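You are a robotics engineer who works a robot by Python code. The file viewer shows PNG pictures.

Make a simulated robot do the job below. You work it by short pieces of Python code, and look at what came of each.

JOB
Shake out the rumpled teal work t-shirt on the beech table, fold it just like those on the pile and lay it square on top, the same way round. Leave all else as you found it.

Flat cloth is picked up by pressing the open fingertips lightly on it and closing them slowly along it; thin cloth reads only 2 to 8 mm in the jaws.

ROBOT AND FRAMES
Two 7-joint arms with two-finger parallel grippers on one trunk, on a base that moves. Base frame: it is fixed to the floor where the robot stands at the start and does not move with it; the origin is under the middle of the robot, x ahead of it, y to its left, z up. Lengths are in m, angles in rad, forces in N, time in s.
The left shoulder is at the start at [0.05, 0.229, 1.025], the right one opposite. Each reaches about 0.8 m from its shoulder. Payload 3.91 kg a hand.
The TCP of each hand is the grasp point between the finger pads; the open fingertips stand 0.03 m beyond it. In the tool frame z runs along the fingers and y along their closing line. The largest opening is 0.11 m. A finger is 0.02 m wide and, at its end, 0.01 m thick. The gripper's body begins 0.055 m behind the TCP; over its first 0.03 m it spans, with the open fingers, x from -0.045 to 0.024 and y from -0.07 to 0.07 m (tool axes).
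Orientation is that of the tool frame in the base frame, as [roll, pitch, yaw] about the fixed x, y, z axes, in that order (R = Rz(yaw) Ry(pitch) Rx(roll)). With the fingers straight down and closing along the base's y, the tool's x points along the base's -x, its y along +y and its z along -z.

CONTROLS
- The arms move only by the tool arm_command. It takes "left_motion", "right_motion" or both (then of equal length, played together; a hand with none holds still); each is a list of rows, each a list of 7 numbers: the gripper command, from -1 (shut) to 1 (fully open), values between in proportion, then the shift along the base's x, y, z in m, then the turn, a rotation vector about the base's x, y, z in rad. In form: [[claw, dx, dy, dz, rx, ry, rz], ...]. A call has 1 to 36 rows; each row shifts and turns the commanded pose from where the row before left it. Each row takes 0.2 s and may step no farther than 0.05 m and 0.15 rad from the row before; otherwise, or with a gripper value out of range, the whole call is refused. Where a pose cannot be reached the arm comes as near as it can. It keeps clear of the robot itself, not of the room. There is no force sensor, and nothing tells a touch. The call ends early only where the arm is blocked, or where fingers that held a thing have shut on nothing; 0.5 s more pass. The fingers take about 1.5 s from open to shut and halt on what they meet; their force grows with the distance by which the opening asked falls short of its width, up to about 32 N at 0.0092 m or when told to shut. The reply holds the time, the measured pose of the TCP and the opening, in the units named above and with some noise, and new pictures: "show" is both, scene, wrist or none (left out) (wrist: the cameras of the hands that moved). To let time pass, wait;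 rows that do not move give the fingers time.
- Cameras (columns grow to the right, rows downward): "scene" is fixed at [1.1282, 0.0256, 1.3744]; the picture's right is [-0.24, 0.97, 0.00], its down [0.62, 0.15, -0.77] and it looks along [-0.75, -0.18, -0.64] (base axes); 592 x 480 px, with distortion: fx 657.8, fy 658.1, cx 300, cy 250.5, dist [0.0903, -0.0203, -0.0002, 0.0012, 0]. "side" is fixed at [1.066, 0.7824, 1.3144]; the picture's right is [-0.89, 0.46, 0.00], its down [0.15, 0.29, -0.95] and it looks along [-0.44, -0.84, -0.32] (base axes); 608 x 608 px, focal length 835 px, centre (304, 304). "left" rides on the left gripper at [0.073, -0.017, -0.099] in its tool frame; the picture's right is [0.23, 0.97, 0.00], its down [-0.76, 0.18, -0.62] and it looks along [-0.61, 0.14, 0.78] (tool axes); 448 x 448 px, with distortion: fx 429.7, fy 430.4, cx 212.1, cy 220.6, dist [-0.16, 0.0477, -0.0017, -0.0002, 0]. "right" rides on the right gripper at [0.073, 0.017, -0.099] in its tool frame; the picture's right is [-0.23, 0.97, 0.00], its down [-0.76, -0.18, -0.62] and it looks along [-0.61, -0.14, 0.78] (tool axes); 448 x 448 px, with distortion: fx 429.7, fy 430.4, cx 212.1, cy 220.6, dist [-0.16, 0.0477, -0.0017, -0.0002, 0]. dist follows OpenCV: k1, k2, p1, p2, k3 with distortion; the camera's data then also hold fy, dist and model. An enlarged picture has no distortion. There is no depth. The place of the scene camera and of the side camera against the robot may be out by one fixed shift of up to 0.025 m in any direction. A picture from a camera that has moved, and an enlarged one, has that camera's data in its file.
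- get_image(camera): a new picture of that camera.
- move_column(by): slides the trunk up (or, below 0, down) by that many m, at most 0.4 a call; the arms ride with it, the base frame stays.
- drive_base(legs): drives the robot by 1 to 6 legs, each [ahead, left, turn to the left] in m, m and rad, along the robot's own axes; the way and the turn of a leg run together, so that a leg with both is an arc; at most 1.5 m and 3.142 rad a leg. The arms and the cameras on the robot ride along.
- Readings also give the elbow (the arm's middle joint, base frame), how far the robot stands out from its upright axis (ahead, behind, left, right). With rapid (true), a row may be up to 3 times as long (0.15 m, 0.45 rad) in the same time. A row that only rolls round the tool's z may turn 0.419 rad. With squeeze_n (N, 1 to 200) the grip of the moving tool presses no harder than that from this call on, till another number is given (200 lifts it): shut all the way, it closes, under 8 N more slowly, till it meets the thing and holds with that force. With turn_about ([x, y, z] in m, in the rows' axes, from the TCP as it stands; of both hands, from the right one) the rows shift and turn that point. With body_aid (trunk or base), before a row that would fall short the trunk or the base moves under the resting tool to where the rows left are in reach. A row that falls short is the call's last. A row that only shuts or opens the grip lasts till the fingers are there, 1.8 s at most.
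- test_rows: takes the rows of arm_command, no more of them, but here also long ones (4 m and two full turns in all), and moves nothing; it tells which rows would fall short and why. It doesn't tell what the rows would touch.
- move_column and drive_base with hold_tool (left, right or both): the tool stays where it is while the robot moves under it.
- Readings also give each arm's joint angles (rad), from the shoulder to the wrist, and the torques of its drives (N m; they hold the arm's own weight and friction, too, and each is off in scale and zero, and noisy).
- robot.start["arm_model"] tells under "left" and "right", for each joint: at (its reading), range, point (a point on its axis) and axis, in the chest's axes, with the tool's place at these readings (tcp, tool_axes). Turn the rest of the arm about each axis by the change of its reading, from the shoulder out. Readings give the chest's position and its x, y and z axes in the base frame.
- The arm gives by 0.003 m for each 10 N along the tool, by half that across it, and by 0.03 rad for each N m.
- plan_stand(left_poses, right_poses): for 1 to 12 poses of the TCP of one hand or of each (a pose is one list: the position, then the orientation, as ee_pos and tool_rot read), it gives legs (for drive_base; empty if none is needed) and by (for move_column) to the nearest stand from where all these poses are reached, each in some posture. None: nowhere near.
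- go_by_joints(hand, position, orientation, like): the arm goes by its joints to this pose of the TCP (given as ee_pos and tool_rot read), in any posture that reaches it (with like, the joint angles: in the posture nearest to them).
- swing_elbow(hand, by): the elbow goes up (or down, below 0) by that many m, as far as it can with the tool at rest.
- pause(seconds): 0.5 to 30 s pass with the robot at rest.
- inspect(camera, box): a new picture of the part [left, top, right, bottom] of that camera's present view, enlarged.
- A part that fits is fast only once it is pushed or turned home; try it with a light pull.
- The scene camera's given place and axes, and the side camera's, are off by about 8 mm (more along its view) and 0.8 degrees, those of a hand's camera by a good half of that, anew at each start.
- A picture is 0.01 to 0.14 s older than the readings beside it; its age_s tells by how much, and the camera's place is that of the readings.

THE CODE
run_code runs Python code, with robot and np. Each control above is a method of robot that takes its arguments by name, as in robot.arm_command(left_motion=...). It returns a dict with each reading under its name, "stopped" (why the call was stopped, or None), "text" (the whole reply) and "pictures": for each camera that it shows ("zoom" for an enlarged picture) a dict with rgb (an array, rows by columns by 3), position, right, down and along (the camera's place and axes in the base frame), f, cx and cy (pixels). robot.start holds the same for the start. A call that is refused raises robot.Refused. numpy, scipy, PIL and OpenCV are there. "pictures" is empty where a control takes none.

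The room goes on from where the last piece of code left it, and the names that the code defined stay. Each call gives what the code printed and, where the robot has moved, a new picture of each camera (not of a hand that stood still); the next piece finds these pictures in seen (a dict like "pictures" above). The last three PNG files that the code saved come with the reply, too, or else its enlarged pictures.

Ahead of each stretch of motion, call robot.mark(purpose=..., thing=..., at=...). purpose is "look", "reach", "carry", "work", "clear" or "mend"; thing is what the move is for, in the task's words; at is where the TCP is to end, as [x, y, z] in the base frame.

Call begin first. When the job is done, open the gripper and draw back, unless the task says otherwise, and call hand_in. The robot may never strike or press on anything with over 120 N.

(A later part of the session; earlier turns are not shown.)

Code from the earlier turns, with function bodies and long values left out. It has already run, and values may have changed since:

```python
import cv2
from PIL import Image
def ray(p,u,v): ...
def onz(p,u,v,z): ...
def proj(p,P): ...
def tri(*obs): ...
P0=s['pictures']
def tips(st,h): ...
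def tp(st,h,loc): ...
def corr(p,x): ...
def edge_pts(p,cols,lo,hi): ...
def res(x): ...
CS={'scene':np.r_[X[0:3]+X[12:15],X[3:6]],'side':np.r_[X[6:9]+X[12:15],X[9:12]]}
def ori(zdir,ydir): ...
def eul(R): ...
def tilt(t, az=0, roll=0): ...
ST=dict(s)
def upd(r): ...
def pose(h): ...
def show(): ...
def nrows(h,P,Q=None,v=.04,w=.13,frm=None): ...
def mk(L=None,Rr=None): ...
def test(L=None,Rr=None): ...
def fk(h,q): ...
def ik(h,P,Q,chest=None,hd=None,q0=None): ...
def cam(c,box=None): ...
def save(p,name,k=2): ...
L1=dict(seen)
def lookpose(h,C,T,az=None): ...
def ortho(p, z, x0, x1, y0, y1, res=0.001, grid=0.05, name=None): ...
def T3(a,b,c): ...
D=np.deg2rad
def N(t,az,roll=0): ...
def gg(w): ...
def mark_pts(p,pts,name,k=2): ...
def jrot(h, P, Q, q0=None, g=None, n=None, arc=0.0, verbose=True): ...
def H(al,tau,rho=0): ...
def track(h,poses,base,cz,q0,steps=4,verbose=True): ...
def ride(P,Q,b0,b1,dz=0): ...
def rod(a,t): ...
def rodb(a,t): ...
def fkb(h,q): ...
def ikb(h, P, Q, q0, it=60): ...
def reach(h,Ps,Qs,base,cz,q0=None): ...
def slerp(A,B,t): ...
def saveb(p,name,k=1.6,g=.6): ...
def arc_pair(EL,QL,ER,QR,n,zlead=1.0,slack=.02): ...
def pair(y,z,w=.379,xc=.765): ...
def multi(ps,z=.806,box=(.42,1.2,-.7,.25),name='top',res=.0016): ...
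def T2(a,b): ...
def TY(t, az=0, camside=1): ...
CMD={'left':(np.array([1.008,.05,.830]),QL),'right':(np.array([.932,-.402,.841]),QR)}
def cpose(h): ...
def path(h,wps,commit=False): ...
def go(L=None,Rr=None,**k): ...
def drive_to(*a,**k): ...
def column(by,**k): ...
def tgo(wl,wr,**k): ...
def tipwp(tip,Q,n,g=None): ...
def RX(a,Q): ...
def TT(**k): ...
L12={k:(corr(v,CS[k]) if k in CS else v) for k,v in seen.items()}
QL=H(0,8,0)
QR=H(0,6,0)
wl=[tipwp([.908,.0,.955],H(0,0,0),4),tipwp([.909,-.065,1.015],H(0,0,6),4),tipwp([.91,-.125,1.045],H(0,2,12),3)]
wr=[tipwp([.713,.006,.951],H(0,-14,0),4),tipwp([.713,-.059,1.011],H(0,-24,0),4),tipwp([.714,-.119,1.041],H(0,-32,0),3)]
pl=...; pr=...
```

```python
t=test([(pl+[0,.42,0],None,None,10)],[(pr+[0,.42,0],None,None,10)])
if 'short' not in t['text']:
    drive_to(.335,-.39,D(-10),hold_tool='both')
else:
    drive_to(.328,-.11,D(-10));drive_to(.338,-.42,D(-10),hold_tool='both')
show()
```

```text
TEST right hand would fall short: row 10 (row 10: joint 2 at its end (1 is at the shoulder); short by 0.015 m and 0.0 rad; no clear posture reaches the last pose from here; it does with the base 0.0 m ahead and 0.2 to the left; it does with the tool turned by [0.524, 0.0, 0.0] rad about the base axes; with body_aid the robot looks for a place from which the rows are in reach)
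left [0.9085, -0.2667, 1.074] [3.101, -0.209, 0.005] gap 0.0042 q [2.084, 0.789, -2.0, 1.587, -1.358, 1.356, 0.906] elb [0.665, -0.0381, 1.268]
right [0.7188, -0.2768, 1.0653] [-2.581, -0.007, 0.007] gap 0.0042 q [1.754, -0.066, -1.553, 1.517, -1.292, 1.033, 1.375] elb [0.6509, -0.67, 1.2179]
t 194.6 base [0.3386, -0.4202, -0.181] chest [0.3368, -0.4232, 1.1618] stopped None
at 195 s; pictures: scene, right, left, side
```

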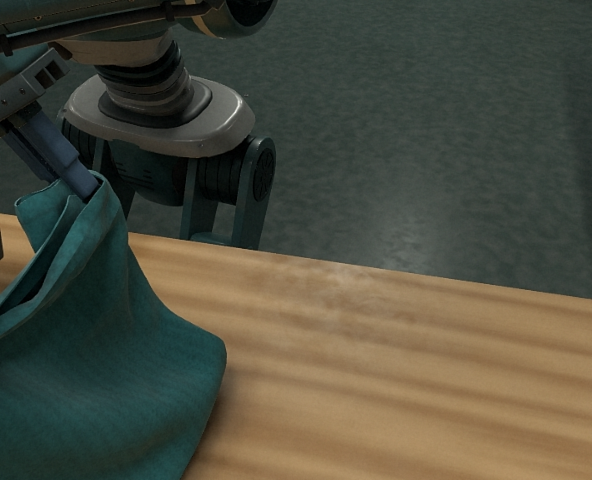

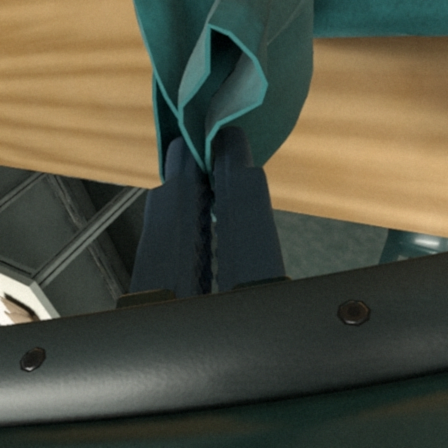

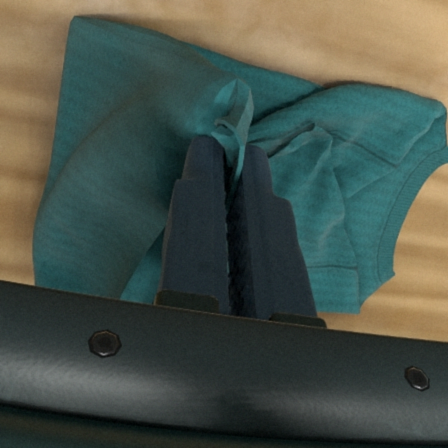

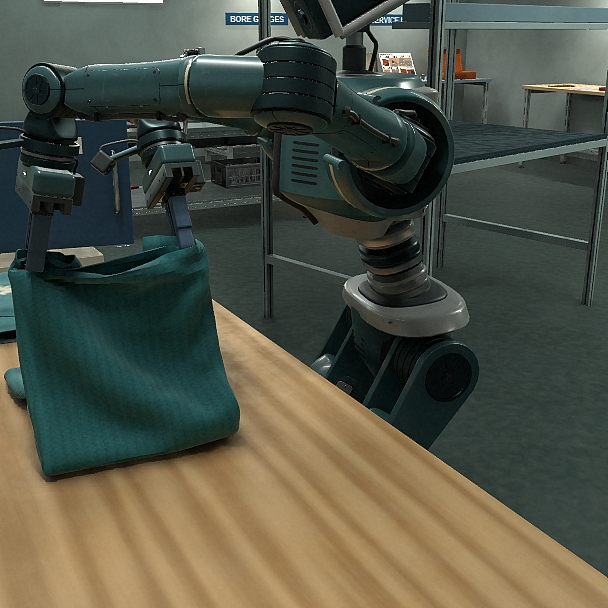

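```python
L14={k:(corr(v,CS[k]) if k in CS else v) for k,v in seen.items()}
ortho(L14['left'],.81,.62,1.0,-.6,-.08,res=.0006,name='top')
print('near corner',tri((L14['left'],358,313),(L12['side'],157,346)),'fold',onz(L14['scene'],226,345,.815),onz(L14['side'],44,474,.81))
```

```text
near corner (array([ 0.6906, -0.5166,  0.8127]), [0.0011, 0.0011]) fold [ 0.6642 -0.1675  0.815 ] [ 0.9422 -0.1679  0.81  ]
at 195 s; pictures: top.png
```

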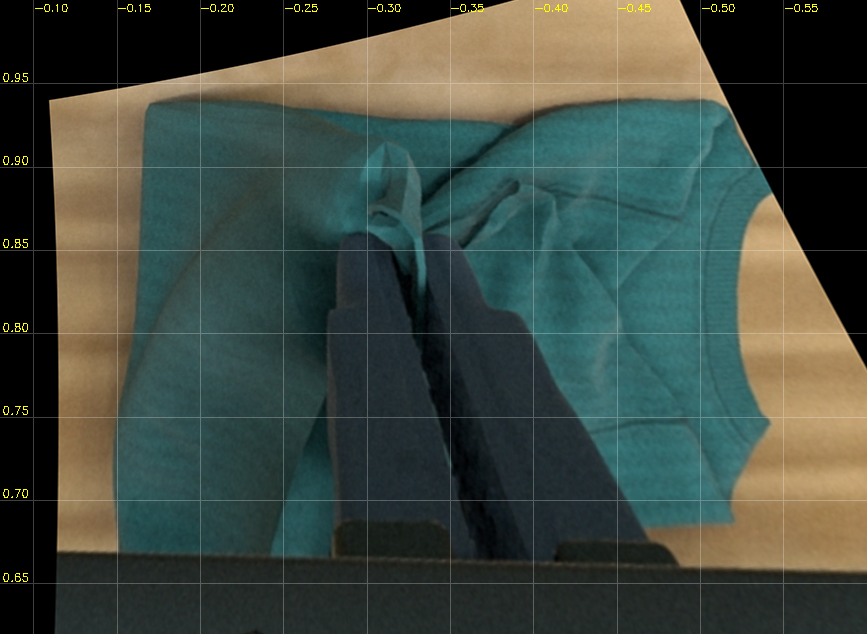

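```python
wl=[tipwp([.914,-.34,1.015],H(0,-8,10),3),tipwp([.914,-.41,.955],H(0,-18,10),3),tipwp([.914,-.462,.89],H(0,-26,12),3),tipwp([.914,-.487,.852],H(0,-32,14),3)]
wr=[tipwp([.714,-.336,1.011],H(0,-34,0),3),tipwp([.713,-.407,.951],H(0,-36,0),3),tipwp([.713,-.46,.886],H(0,-38,0),3),tipwp([.713,-.487,.846],H(0,-40,0),3)]
robot.mark(purpose='work',thing='teal work t-shirt',at=[.907,-.50,.877])
if tgo(wl,wr):
    saveb(cam('side',[0,300,260,480]),'h1',1.9,.7)
```

```text
TEST every row is in reach
left [0.9071, -0.5028, 0.8764] [-2.569, -0.21, -0.131] gap 0.0042 q [1.463, -0.339, -2.11, 0.499, -1.679, 1.583, 0.988] elb [0.685, -0.3729, 1.1211]
right [0.7125, -0.5056, 0.8695] [-2.442, 0.0, 0.003] gap 0.0042 q [1.316, 0.665, -1.74, 1.862, -1.393, 0.744, 0.817] elb [0.5589, -0.874, 1.0942]
t 198.4 base [0.3386, -0.4202, -0.181] chest [0.3369, -0.4229, 1.1618] stopped None
at 198 s; pictures: scene, right, left, side, h1.png
```

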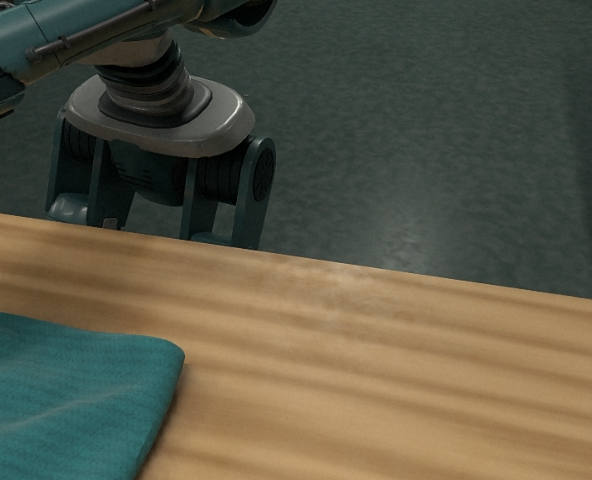

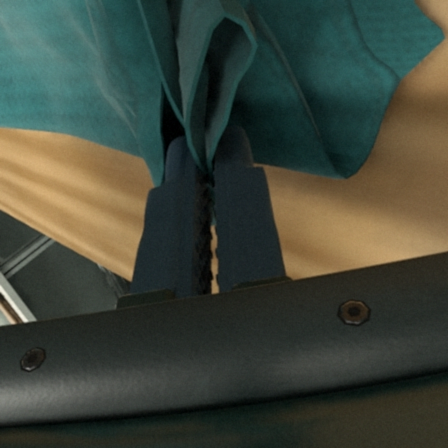

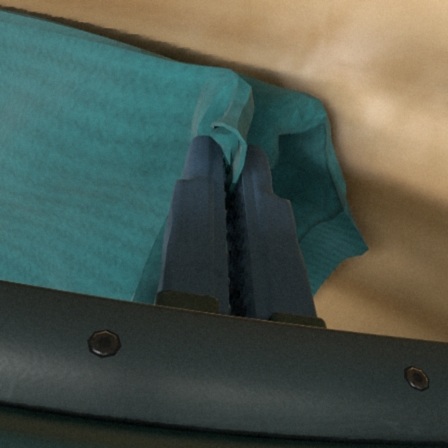

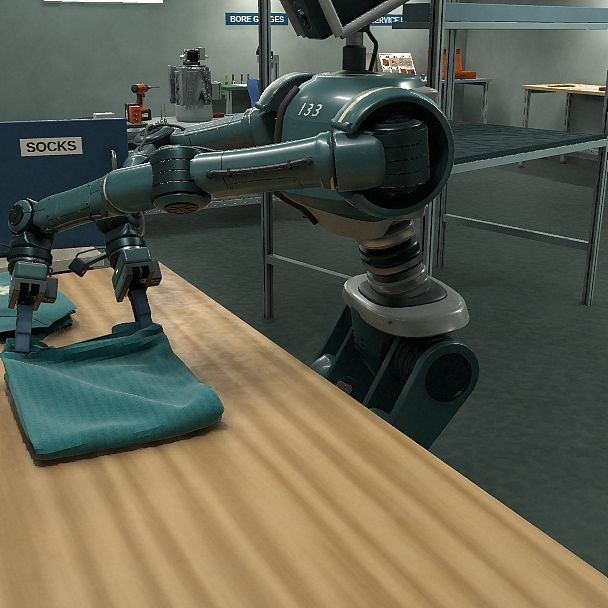

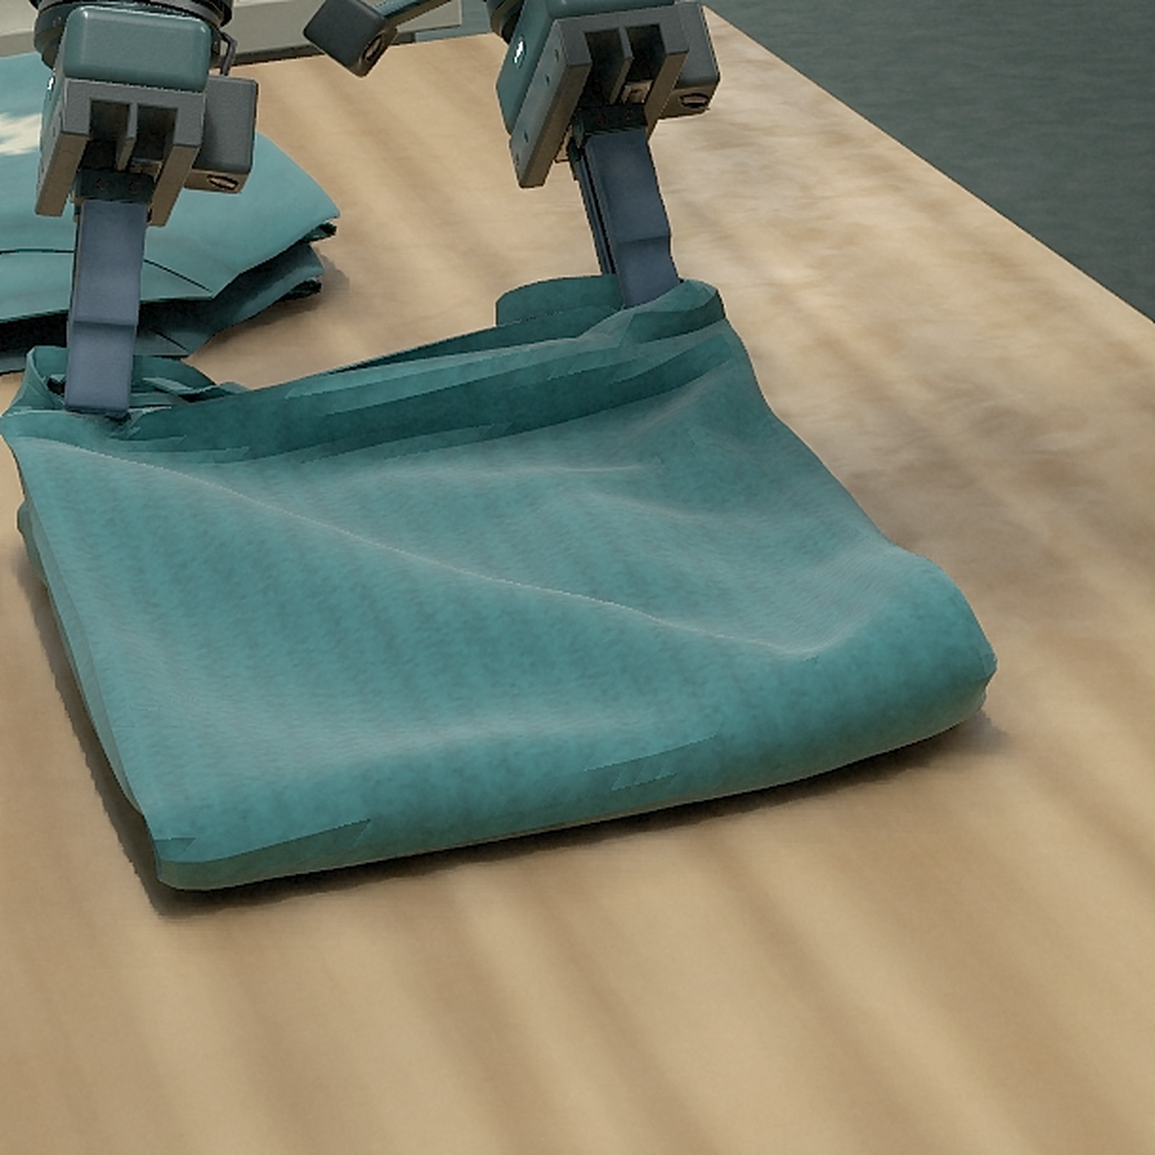

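```python
scn=cam('scene');sdn=cam('side')
print('fold',onz(scn,184,357,.815),onz(scn,140,476,.81),onz(sdn,38,460,.808),onz(sdn,221,418,.808))
QLf=H(0,-34,20);QRf=H(0,-45,0)
wl=[tipwp([.914,-.492,.832],QLf,3),(None,None,gg(.02),1),(None,None,None,1),tipwp([.908,-.52,.85],H(0,-26,20),3,gg(.024)),tipwp([.91,-.525,.885],H(0,-12,12),3,gg(.05))]
wr=[tipwp([.713,-.492,.826],QRf,3),(None,None,gg(.02),1),(None,None,None,1),tipwp([.713,-.525,.845],H(0,-40,0),3,gg(.024)),tipwp([.713,-.525,.88],H(0,-12,0),3,gg(.05))]
wl[-1]=wl[-1][:3]+(4,);wr[-1]=wr[-1][:3]+(4,)
if tgo(wl,wr):
    saveb(cam('side',[0,300,260,480]),'h1',1.9,.7)
```

```text
fold [ 0.6918 -0.2066  0.815 ] [ 0.8316 -0.1949  0.81  ] [ 0.9421 -0.2106  0.808 ] [ 0.6911 -0.2185  0.808 ]
TEST every row is in reach
left [0.9039, -0.5318, 0.9143] [-2.925, -0.202, -0.046] gap 0.0504 q [1.564, -0.119, -1.841, 0.836, -1.674, 1.466, 1.134] elb [0.717, -0.315, 1.1539]
right [0.7123, -0.5306, 0.9097] [-2.937, -0.005, 0.0] gap 0.0504 q [1.604, 0.511, -1.822, 1.925, -1.56, 1.147, 1.22] elb [0.598, -0.8391, 1.165]
t 201.5 base [0.3386, -0.4201, -0.181] chest [0.3369, -0.4231, 1.1613] stopped None
at 201 s; pictures: scene, right, left, side, h1.png
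```

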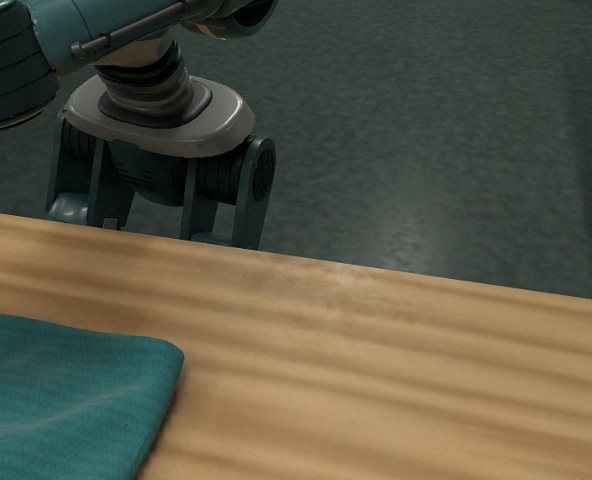

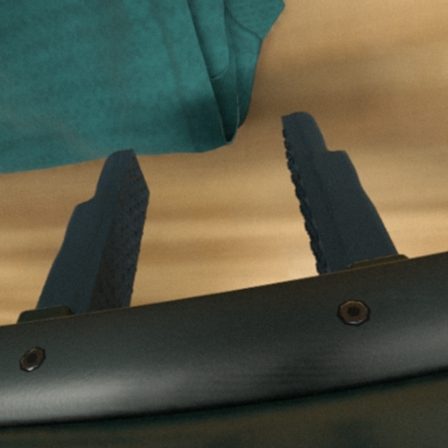

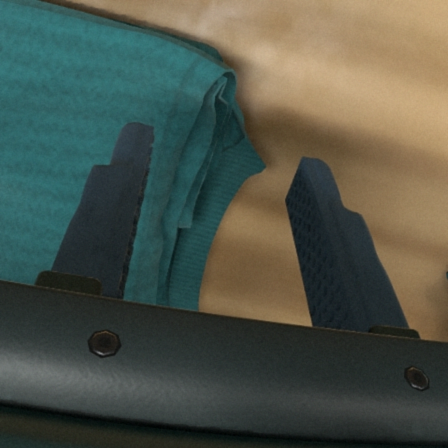

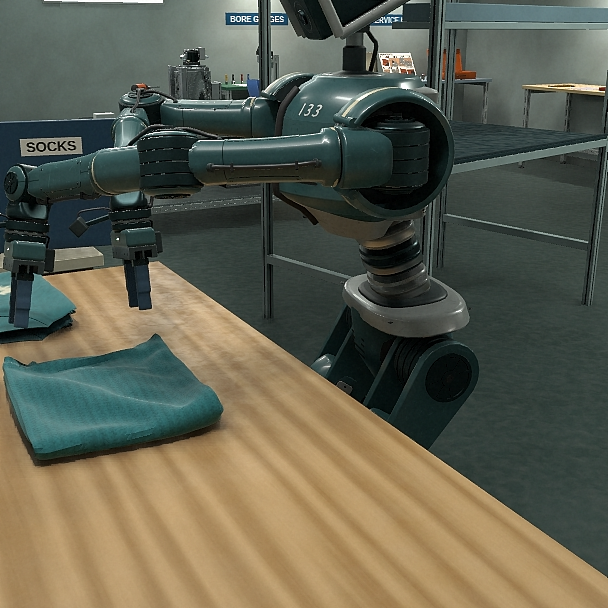

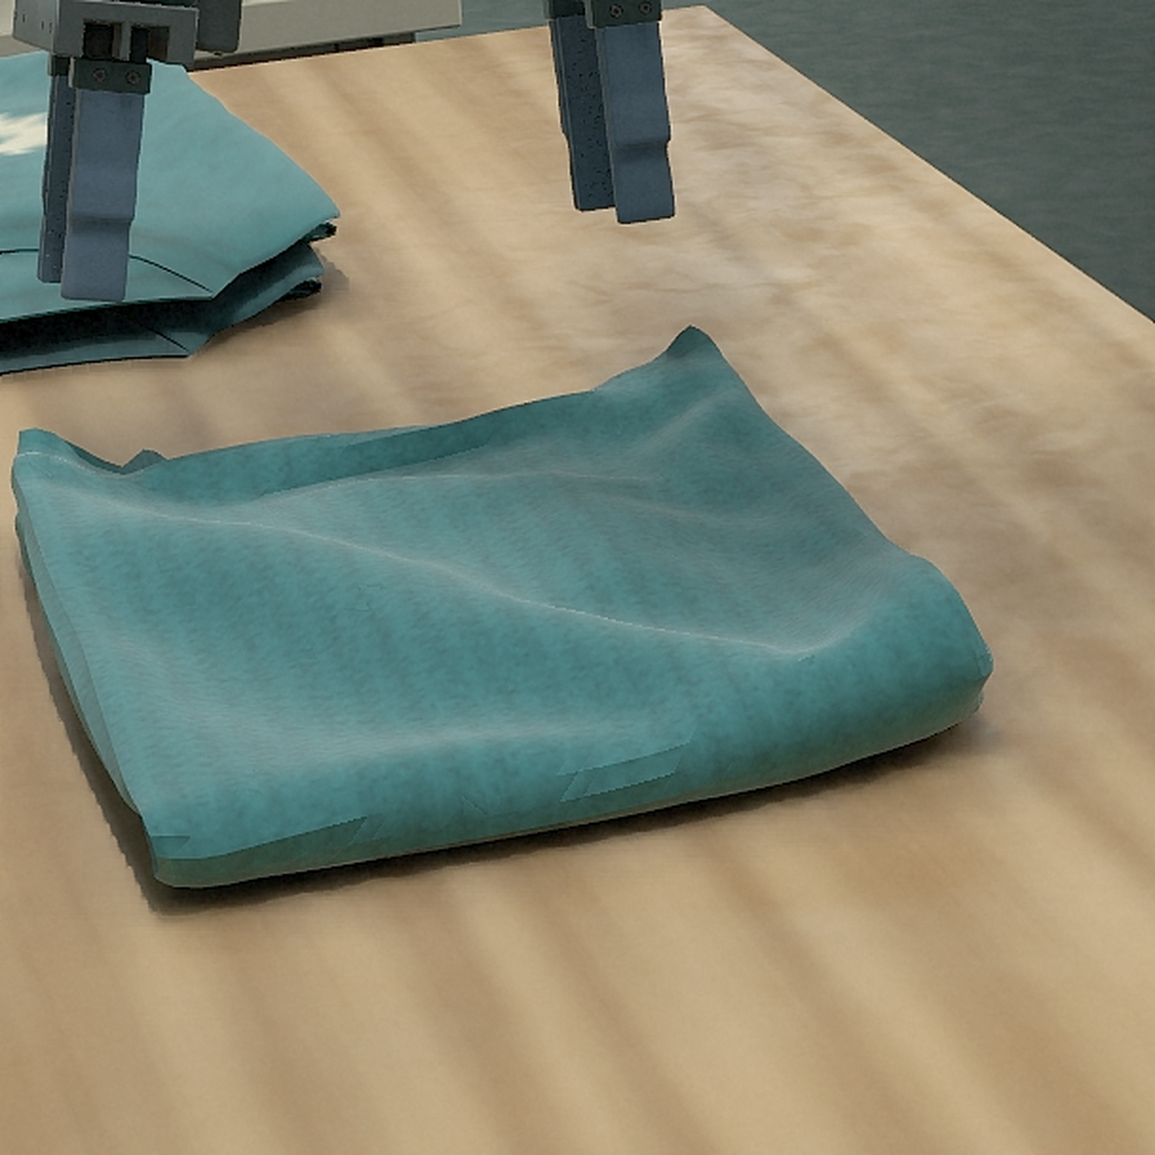

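```python
L15={k:(corr(v,CS[k]) if k in CS else v) for k,v in seen.items()}
u1=cam('left',[140,30,320,250]);u2=cam('right',[140,0,320,180]);saveb(u1,'h1',2,.65);saveb(u2,'h2',2,.65)
a_=ortho(L15['left'],.808,.82,.98,-.59,-.43,res=.0003,grid=.02);b_=ortho(L15['right'],.808,.64,.80,-.59,-.43,res=.0003,grid=.02)
Image.fromarray((255*(np.hstack([a_[:530,:530],b_[:530,:530]])/255.)**.7).astype(np.uint8)).save('top.png')
print('near hem corner',tri((L15['right'],231,141),(L15['side'],156,334)),'far',tri((L15['left'],231,71),(L15['side'],6,357)))
```

```text
near hem corner (array([ 0.6924, -0.5183,  0.8329]), [0.001, 0.001]) far (array([ 0.9347, -0.5205,  0.8346]), [0.0001, 0.0001])
at 201 s; pictures: h1.png, h2.png, top.png
```

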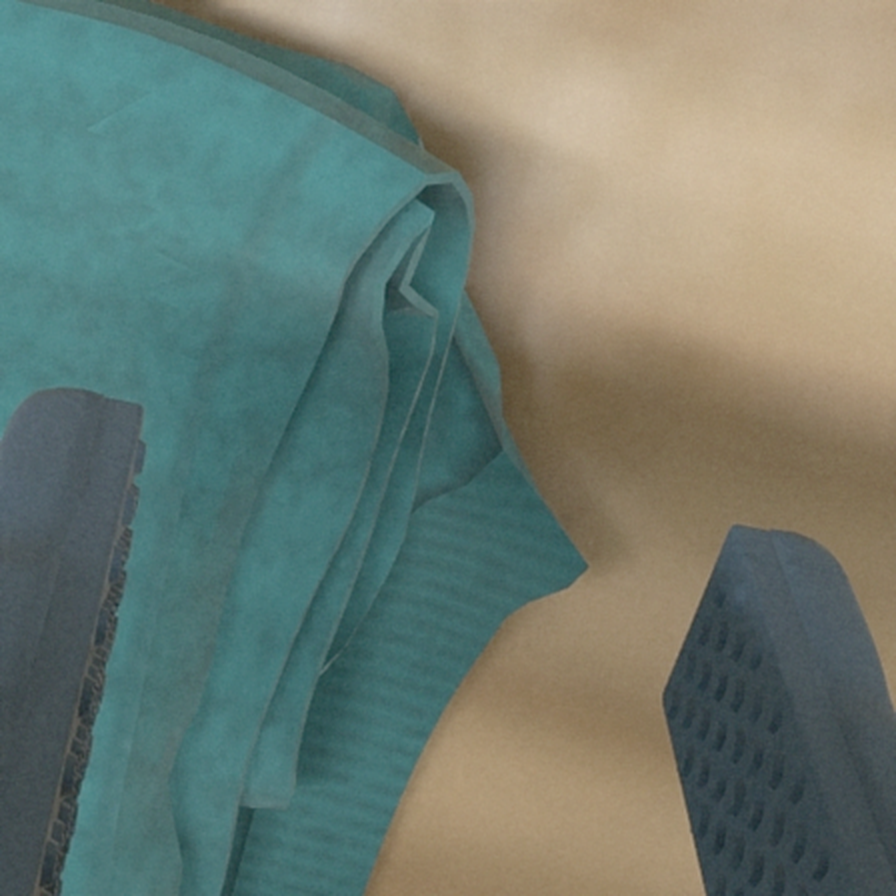

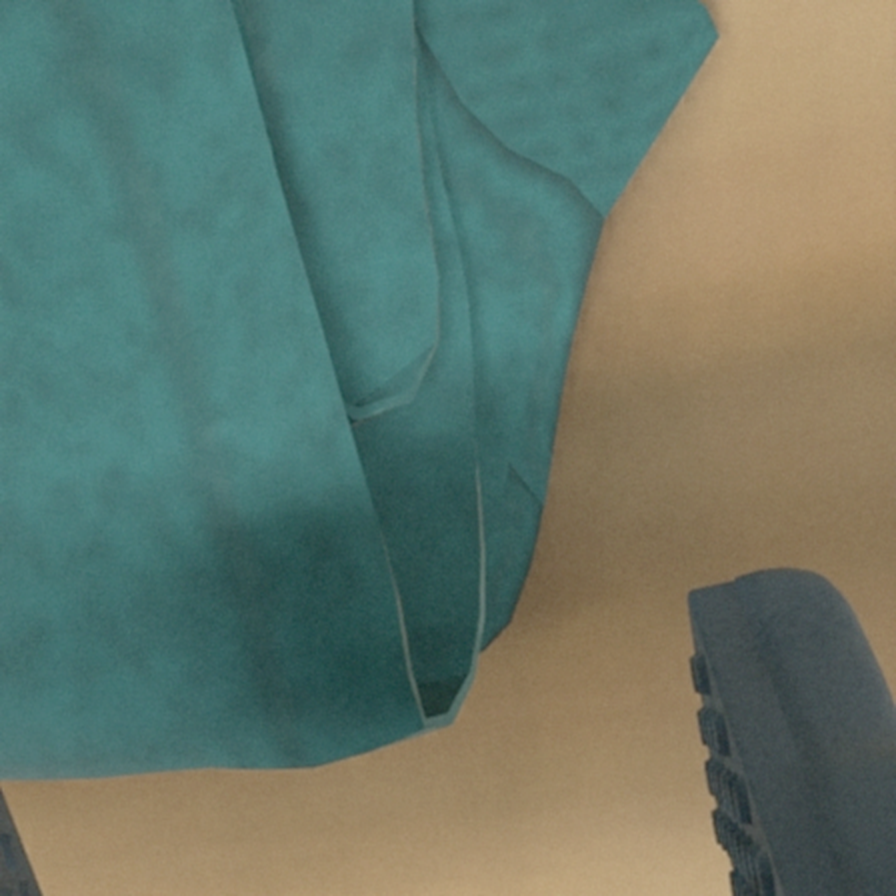

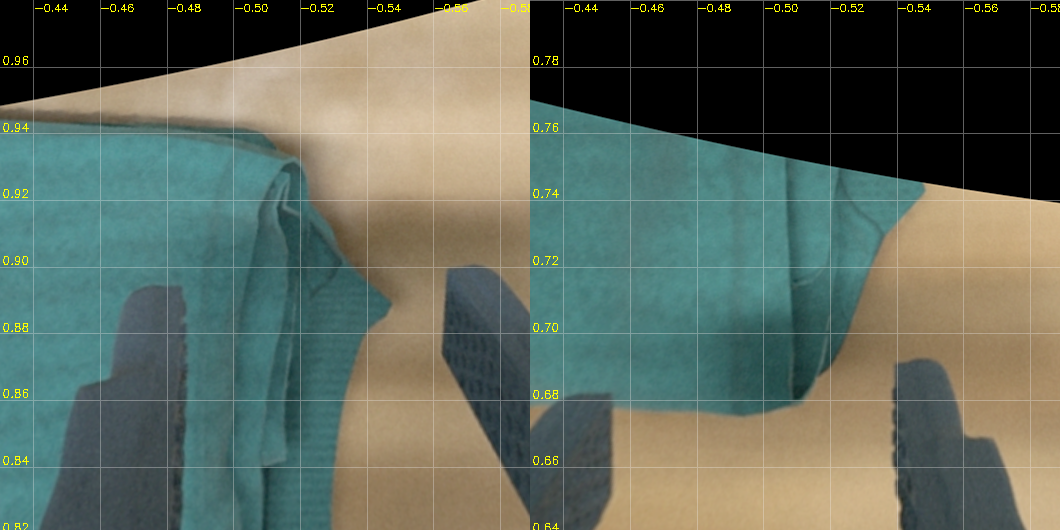

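```python
ims=[L14['right']['rgb'],L1['left']['rgb'],P0['left']['rgb']]
Image.fromarray((255*(np.hstack([cv2.resize(ims[0][130:330,0:200],None,fx=3,fy=3),cv2.resize(ims[2][0:100,330:448],(600,600))])/255.)**.6).astype(np.uint8)).save('h1.png')
print('foot +y',onz(P0['left'],361,5,0.0),'leg edge at z .7',onz(P0['left'],446,62,.7))
def layposes(tl0,rl0,tr0,rr0,tl1,rl1,tr1,rr1):
    out={'left':([],[]),'right':([],[])}
    for t,(y,z) in zip((0,.35,.7,1),((-1.02,1.135),(-.91,1.05),(-.81,.955),(-.745,.86))):
        xc=.903-.06*(y+.745)
        for h,sg,a,b in(('left',1,tl0+(tl1-tl0)*t,rl0+(rl1-rl0)*t),('right',-1,tr0+(tr1-tr0)*t,rr0+(rr1-rr0)*t)):
            Q=H(3.4,a,b);out[h][0].append(np.array([xc+sg*.0985,y+sg*.006,z])-Q[:,2]*.03);out[h][1].append(Q)
    return out
for args in((45,10,10,0,40,0,35,0),(50,20,10,5,40,5,30,10),(55,30,10,10,40,10,25,15)):
  o=layposes(*args);print(args)
  for by in(-.7,-.75,-.8,-.85,-.9):
    line=''
    for hd in(0,-10,-20,-30):
        r=[reach(h,o[h][0],o[h][1],[.355,by,D(hd)],1.14) for h in('left','right')]
        line+='  %3d '%hd+'/'.join(''.join('#' if (a<.003 and b>0) else '.' for a,b in zip(x[1],x[2])) for x in r)
    print('  ',by,line)
```

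```text
foot +y [0.5279 0.4677 0.    ] leg edge at z .7 [0.4774 0.3199 0.7   ]
(45, 10, 10, 0, 40, 0, 35, 0)
   -0.7     0 ..##/####  -10 .###/####  -20 .###/###.  -30 ####/##..
   -0.75     0 ..##/####  -10 .###/###.  -20 ####/###.  -30 ####/##..
   -0.8     0 .###/###.  -10 .###/###.  -20 ####/##..  -30 ####/#...
   -0.85     0 .###/###.  -10 ####/##..  -20 ####/##..  -30 ####/#...
   -0.9     0 .###/##..  -10 ####/##..  -20 ####/#...  -30 ####/....
(50, 20, 10, 5, 40, 5, 30, 10)
   -0.7     0 ..##/####  -10 .###/####  -20 ####/####  -30 ####/###.
   -0.75     0 .###/####  -10 ####/####  -20 ####/###.  -30 ####/##..
   -0.8     0 .###/####  -10 ####/###.  -20 ####/##..  -30 ####/##..
   -0.85     0 ####/###.  -10 ####/###.  -20 ####/##..  -30 ####/#...
   -0.9     0 ####/###.  -10 ####/##..  -20 ####/#...  -30 ####/#...
(55, 30, 10, 10, 40, 10, 25, 15)
   -0.7     0 .###/####  -10 ####/####  -20 ####/####  -30 ####/###.
   -0.75     0 .###/####  -10 ####/####  -20 ####/###.  -30 ####/##..
   -0.8     0 ####/####  -10 ####/###.  -20 ####/###.  -30 ####/##..
   -0.85     0 ####/####  -10 ####/###.  -20 ####/##..  -30 ####/#...
   -0.9     0 ####/###.  -10 ####/##..  -20 ####/##..  -30 ####/#...
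at 201 s; pictures: h1.png
```

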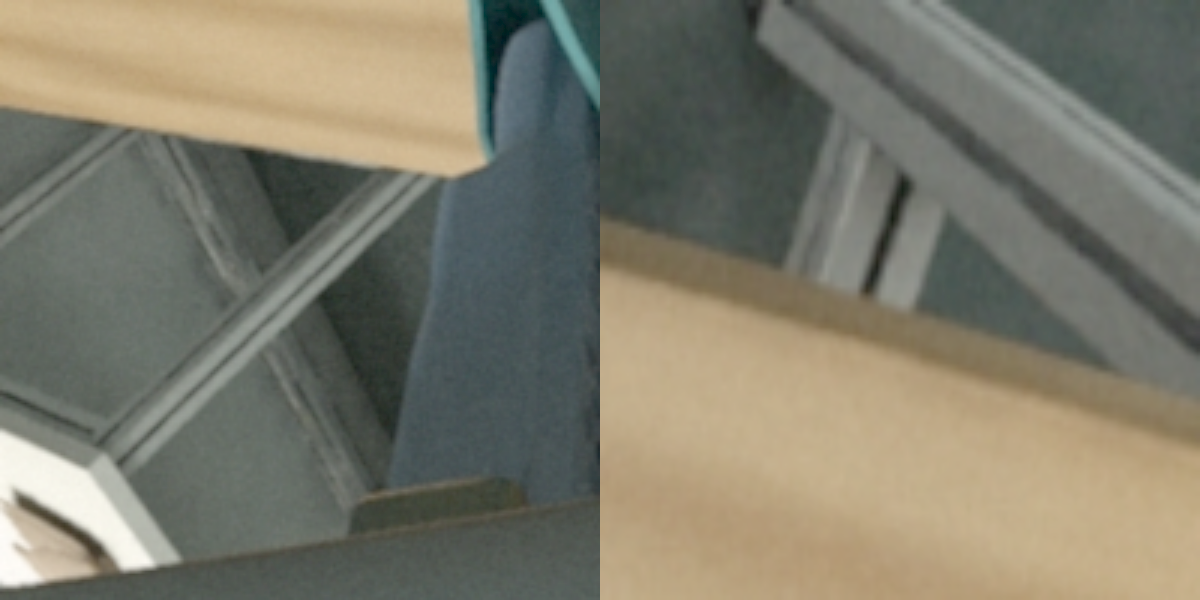

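```python
robot.mark(purpose='reach',thing='teal work t-shirt',at=[.912,-.515,.84])
drive_to(.343,-.53,D(-10),hold_tool='both');show()
def pinchpose(x,yin,zin,gap,tau):
    # inner (+y) fingertip edge held at (yin,zin); returns TCP pose
    Q=H(0,tau,0);c=np.array([0,np.cos(D(tau)),np.sin(D(-tau))])
    return np.array([x,yin,zin])-c*gap/2-Q[:,2]*.03,Q
pl,QL=pinchpose(.912,-.478,.8155,.064,-10);pr,QR=pinchpose(.717,-.479,.8115,.064,-10);print(pl,pr)
wl=[(pl+[0,0,.03],QL,gg(.064),3),(pl,QL,None,3)];wr=[(pr+[0,0,.03],QR,gg(.064),3),(pr,QR,None,3)]
if tgo(wl,wr): print(ST['left_joint torques'],ST['right_joint torques'])
```

```text
left [0.9044, -0.5317, 0.914] [-2.925, -0.208, -0.044] gap 0.0504 q [1.618, 0.255, -1.876, 1.307, -1.723, 1.426, 1.237] elb [0.7409, -0.308, 1.1741]
right [0.7124, -0.5302, 0.9094] [-2.932, 0.002, -0.002] gap 0.0504 q [1.567, 0.188, -1.789, 1.777, -1.587, 1.15, 1.414] elb [0.6492, -0.8571, 1.1599]
t 204.3 base [0.3392, -0.5314, -0.176] chest [0.3425, -0.5316, 1.1654] stopped None
[ 0.912  -0.5147  0.8395] [ 0.717  -0.5157  0.8355]
TEST every row is in reach
left [0.9116, -0.5151, 0.8398] [-2.965, 0.002, 0.0] gap 0.0644 q [1.445, 0.209, -1.854, 1.014, -1.609, 1.395, 1.011] elb [0.7381, -0.322, 1.122]
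right [0.7167, -0.5163, 0.8356] [-2.969, 0.001, 0.0] gap 0.0636 q [1.442, 0.087, -1.888, 1.63, -1.695, 1.084, 1.403] elb [0.653, -0.8268, 1.1191]
t 205.9 base [0.3392, -0.5315, -0.176] chest [0.3424, -0.532, 1.1654] stopped None
[15.62, 0.76, 4.98, -1.16, -0.21, 0.03, -0.01] [13.33, -0.42, 6.22, 1.22, -0.22, -0.3, 0.13]
at 206 s; pictures: scene, right, left, side
```

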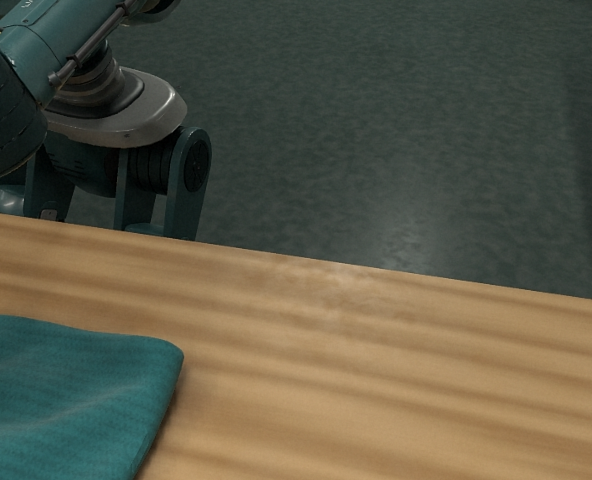

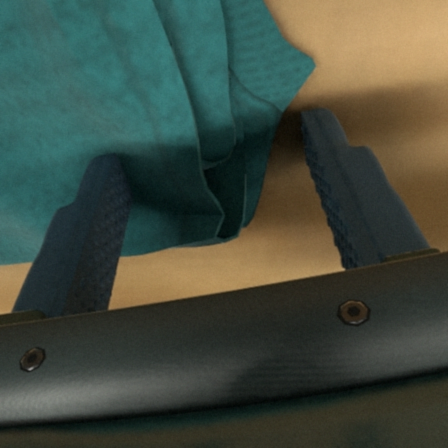

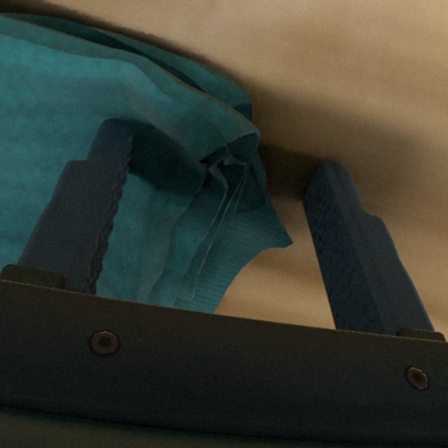

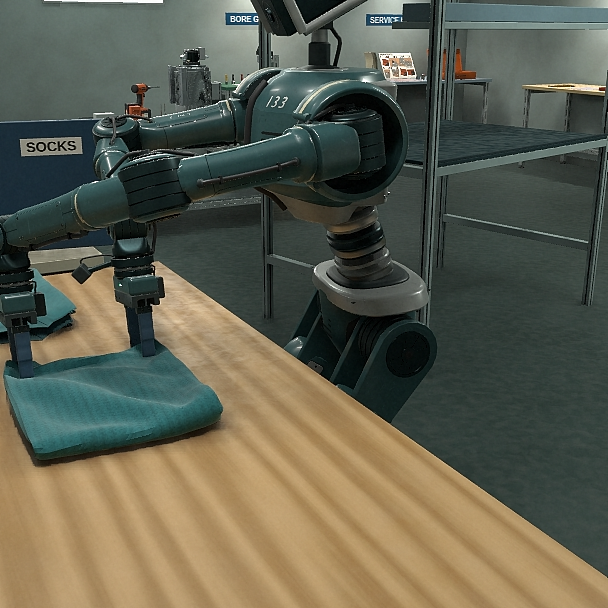

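```python
pl,QL=pinchpose(.912,-.478,.8115,.064,-10);pr,QR=pinchpose(.717,-.479,.8075,.064,-10)
go([(pl,QL,None,2)],[(pr,QR,None,2)]);print(pl,ST['left_ee_pos'],pr,ST['right_ee_pos']);print(ST['left_joint torques'],ST['right_joint torques'])
```

```text
[ 0.912  -0.5147  0.8355] [0.9116, -0.5151, 0.8396] [ 0.717  -0.5157  0.8315] [0.7162, -0.5163, 0.834]
[11.96, 0.59, 3.91, -1.13, -0.1, -0.44, -0.01] [12.13, -1.04, 5.52, 0.39, -0.34, -0.51, 0.0]
at 207 s; pictures: scene, side
```

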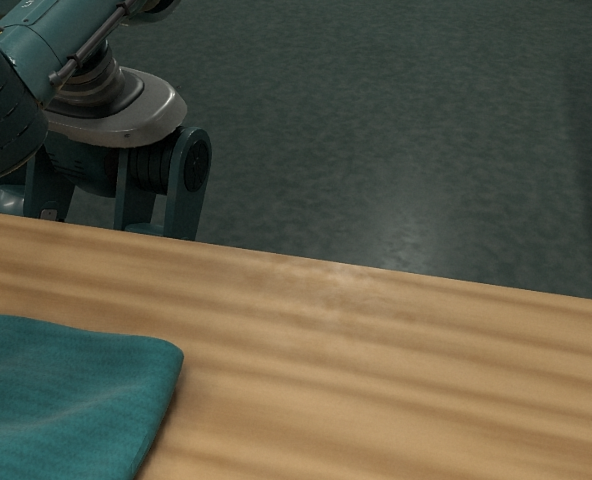

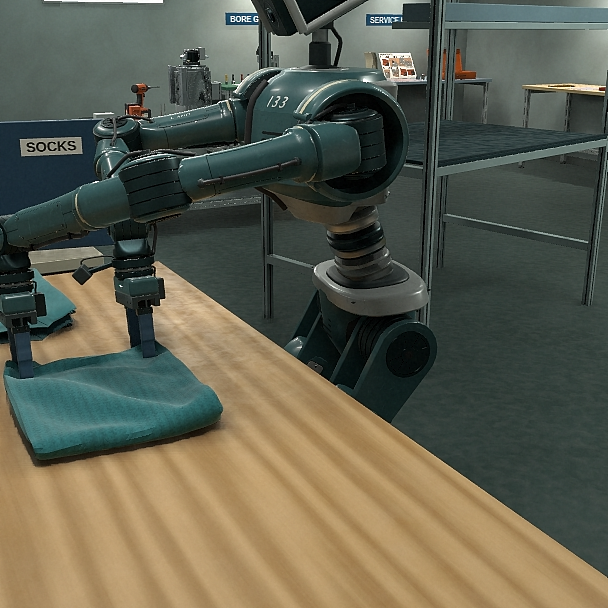

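```python
wl=[];wr=[]
for gap,tau in((.05,-11.5),(.038,-14),(.028,-17.5),(.02,-21),(.014,-23)):
    h_=max((gap+.01)*np.sin(D(-tau)),.0105)
    a_,Q=pinchpose(.912,-.478,.8028+h_-.0035,gap,tau);b_,Q=pinchpose(.717,-.479,.797+h_-.003,gap,tau)
    wl.append((a_,Q,gg(gap),2));wr.append((b_,Q,gg(gap),2))
wl+=[(None,None,-1,2),(None,None,-1,1)];wr+=[(None,None,-1,2),(None,None,-1,1)]
if tgo(wl,wr):
    print(ST['left_joint torques'],ST['right_joint torques'])
    saveb(cam('left',[130,30,350,250]),'h1',2,.6);saveb(cam('right',[110,20,330,240]),'h2',2,.6)
```

```text
TEST every row is in reach
left [0.9118, -0.495, 0.8384] [-2.733, -0.001, 0.007] gap 0.007 q [1.445, 0.106, -1.941, 0.897, -1.655, 1.538, 1.012] elb [0.736, -0.3528, 1.12]
right [0.7165, -0.4956, 0.8349] [-2.726, -0.007, 0.002] gap 0.009 q [1.353, 0.171, -1.833, 1.66, -1.728, 0.892, 1.332] elb [0.6421, -0.8509, 1.094]
t 210.5 base [0.3392, -0.5315, -0.176] chest [0.3413, -0.5318, 1.1655] stopped None
[12.38, -0.37, 4.15, -1.69, 0.06, -0.56, 0.0] [10.53, 0.2, 2.86, 0.24, -0.33, 0.65, 0.05]
at 211 s; pictures: scene, right, left, side, h1.png, h2.png
```

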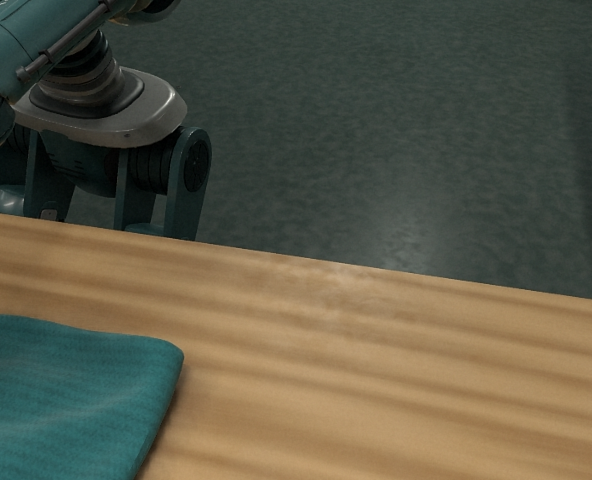

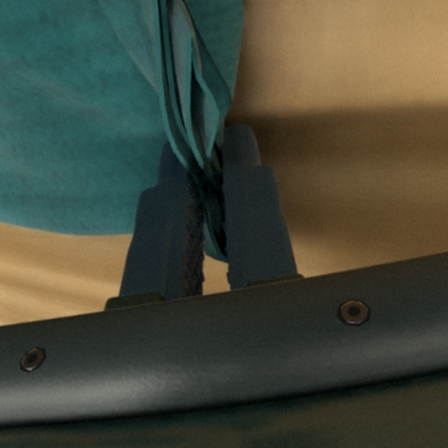

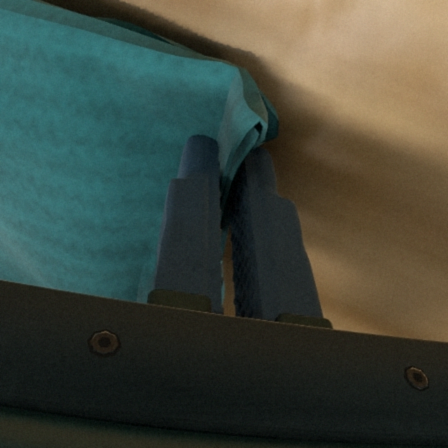

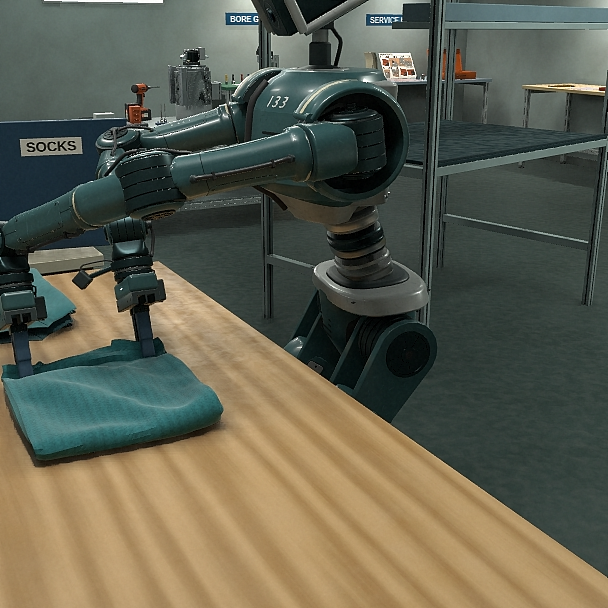

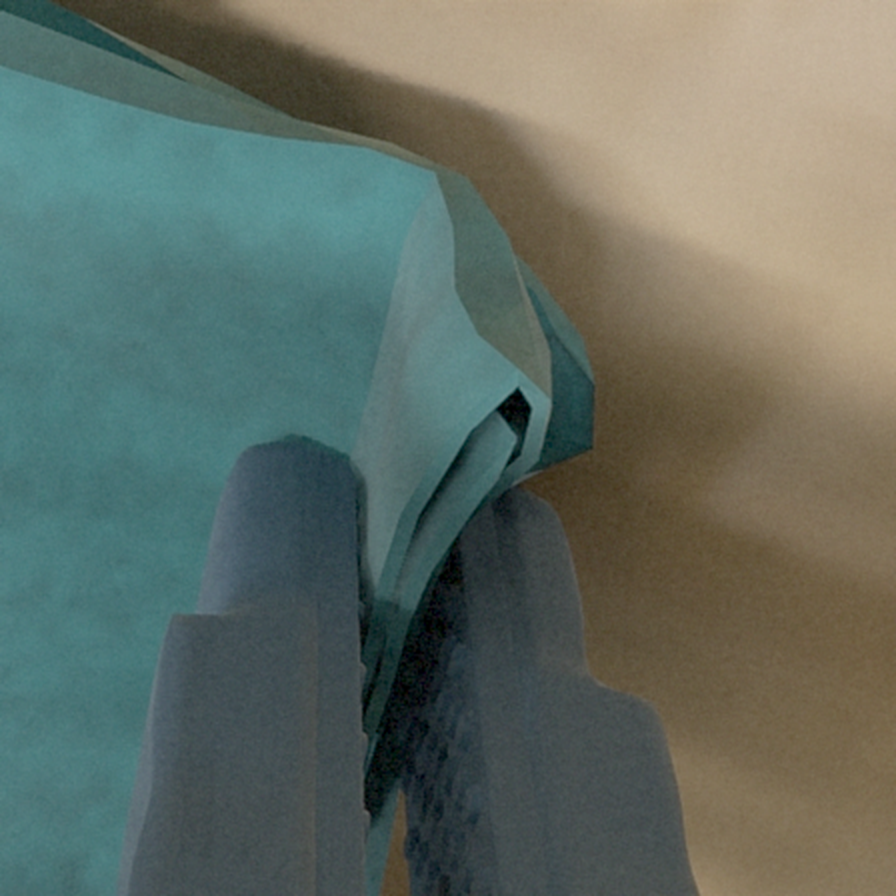

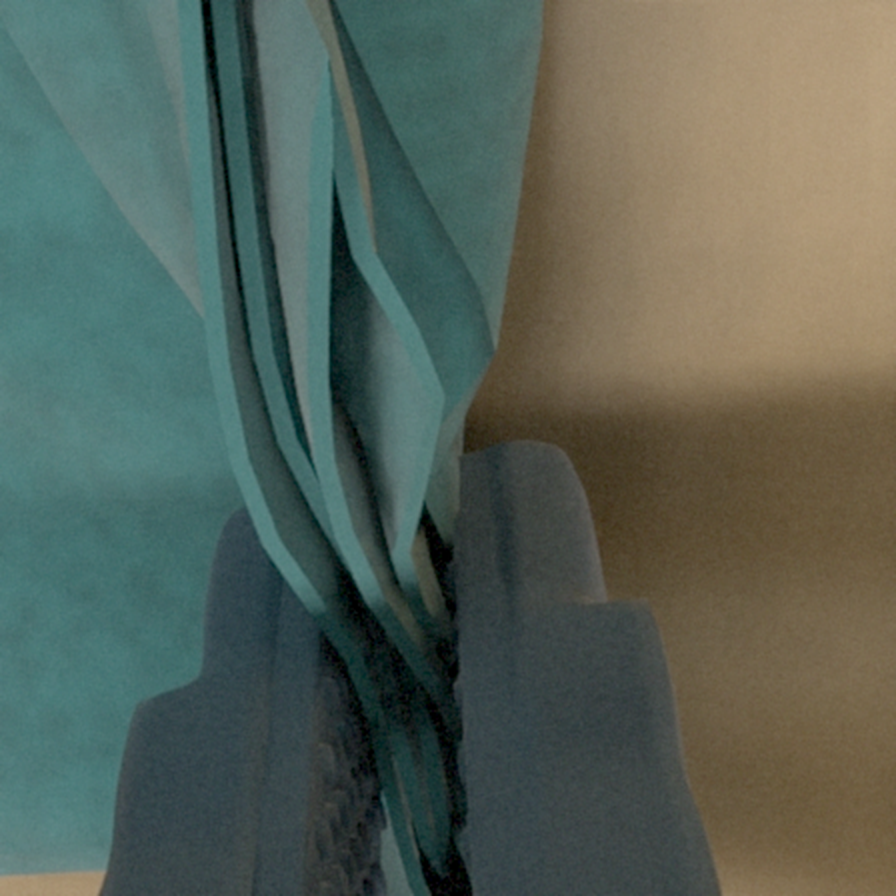

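```python
import inspect as _i
show()
print(CMD)
p=cam('left'); saveb(p,'l.png',2,0.7)
p=cam('right'); saveb(p,'r.png',2,0.7)
p=cam('side'); saveb(p,'s.png',1,0.7)
```

```text
left [0.9118, -0.495, 0.8384] [-2.733, -0.001, 0.007] gap 0.007 q [1.445, 0.106, -1.941, 0.897, -1.655, 1.538, 1.012] elb [0.736, -0.3528, 1.12]
right [0.7165, -0.4956, 0.8349] [-2.726, -0.007, 0.002] gap 0.009 q [1.353, 0.171, -1.833, 1.66, -1.728, 0.892, 1.332] elb [0.6421, -0.8509, 1.094]
t 210.5 base [0.3392, -0.5315, -0.176] chest [0.3413, -0.5318, 1.1655] stopped None
{'left': (array([ 0.912 , -0.4962,  0.8347]), array([[ 1.    ,  0.    ,  0.    ],
       [ 0.    , -0.9205,  0.3907],
       [ 0.    , -0.3907, -0.9205]])), 'right': (array([ 0.717 , -0.4972,  0.8294]), array([[ 1.    ,  0.    ,  0.    ],
       [ 0.    , -0.9205,  0.3907],
       [ 0.    , -0.3907, -0.9205]]))}
at 211 s; pictures: l.png.png, r.png.png, s.png.png
```

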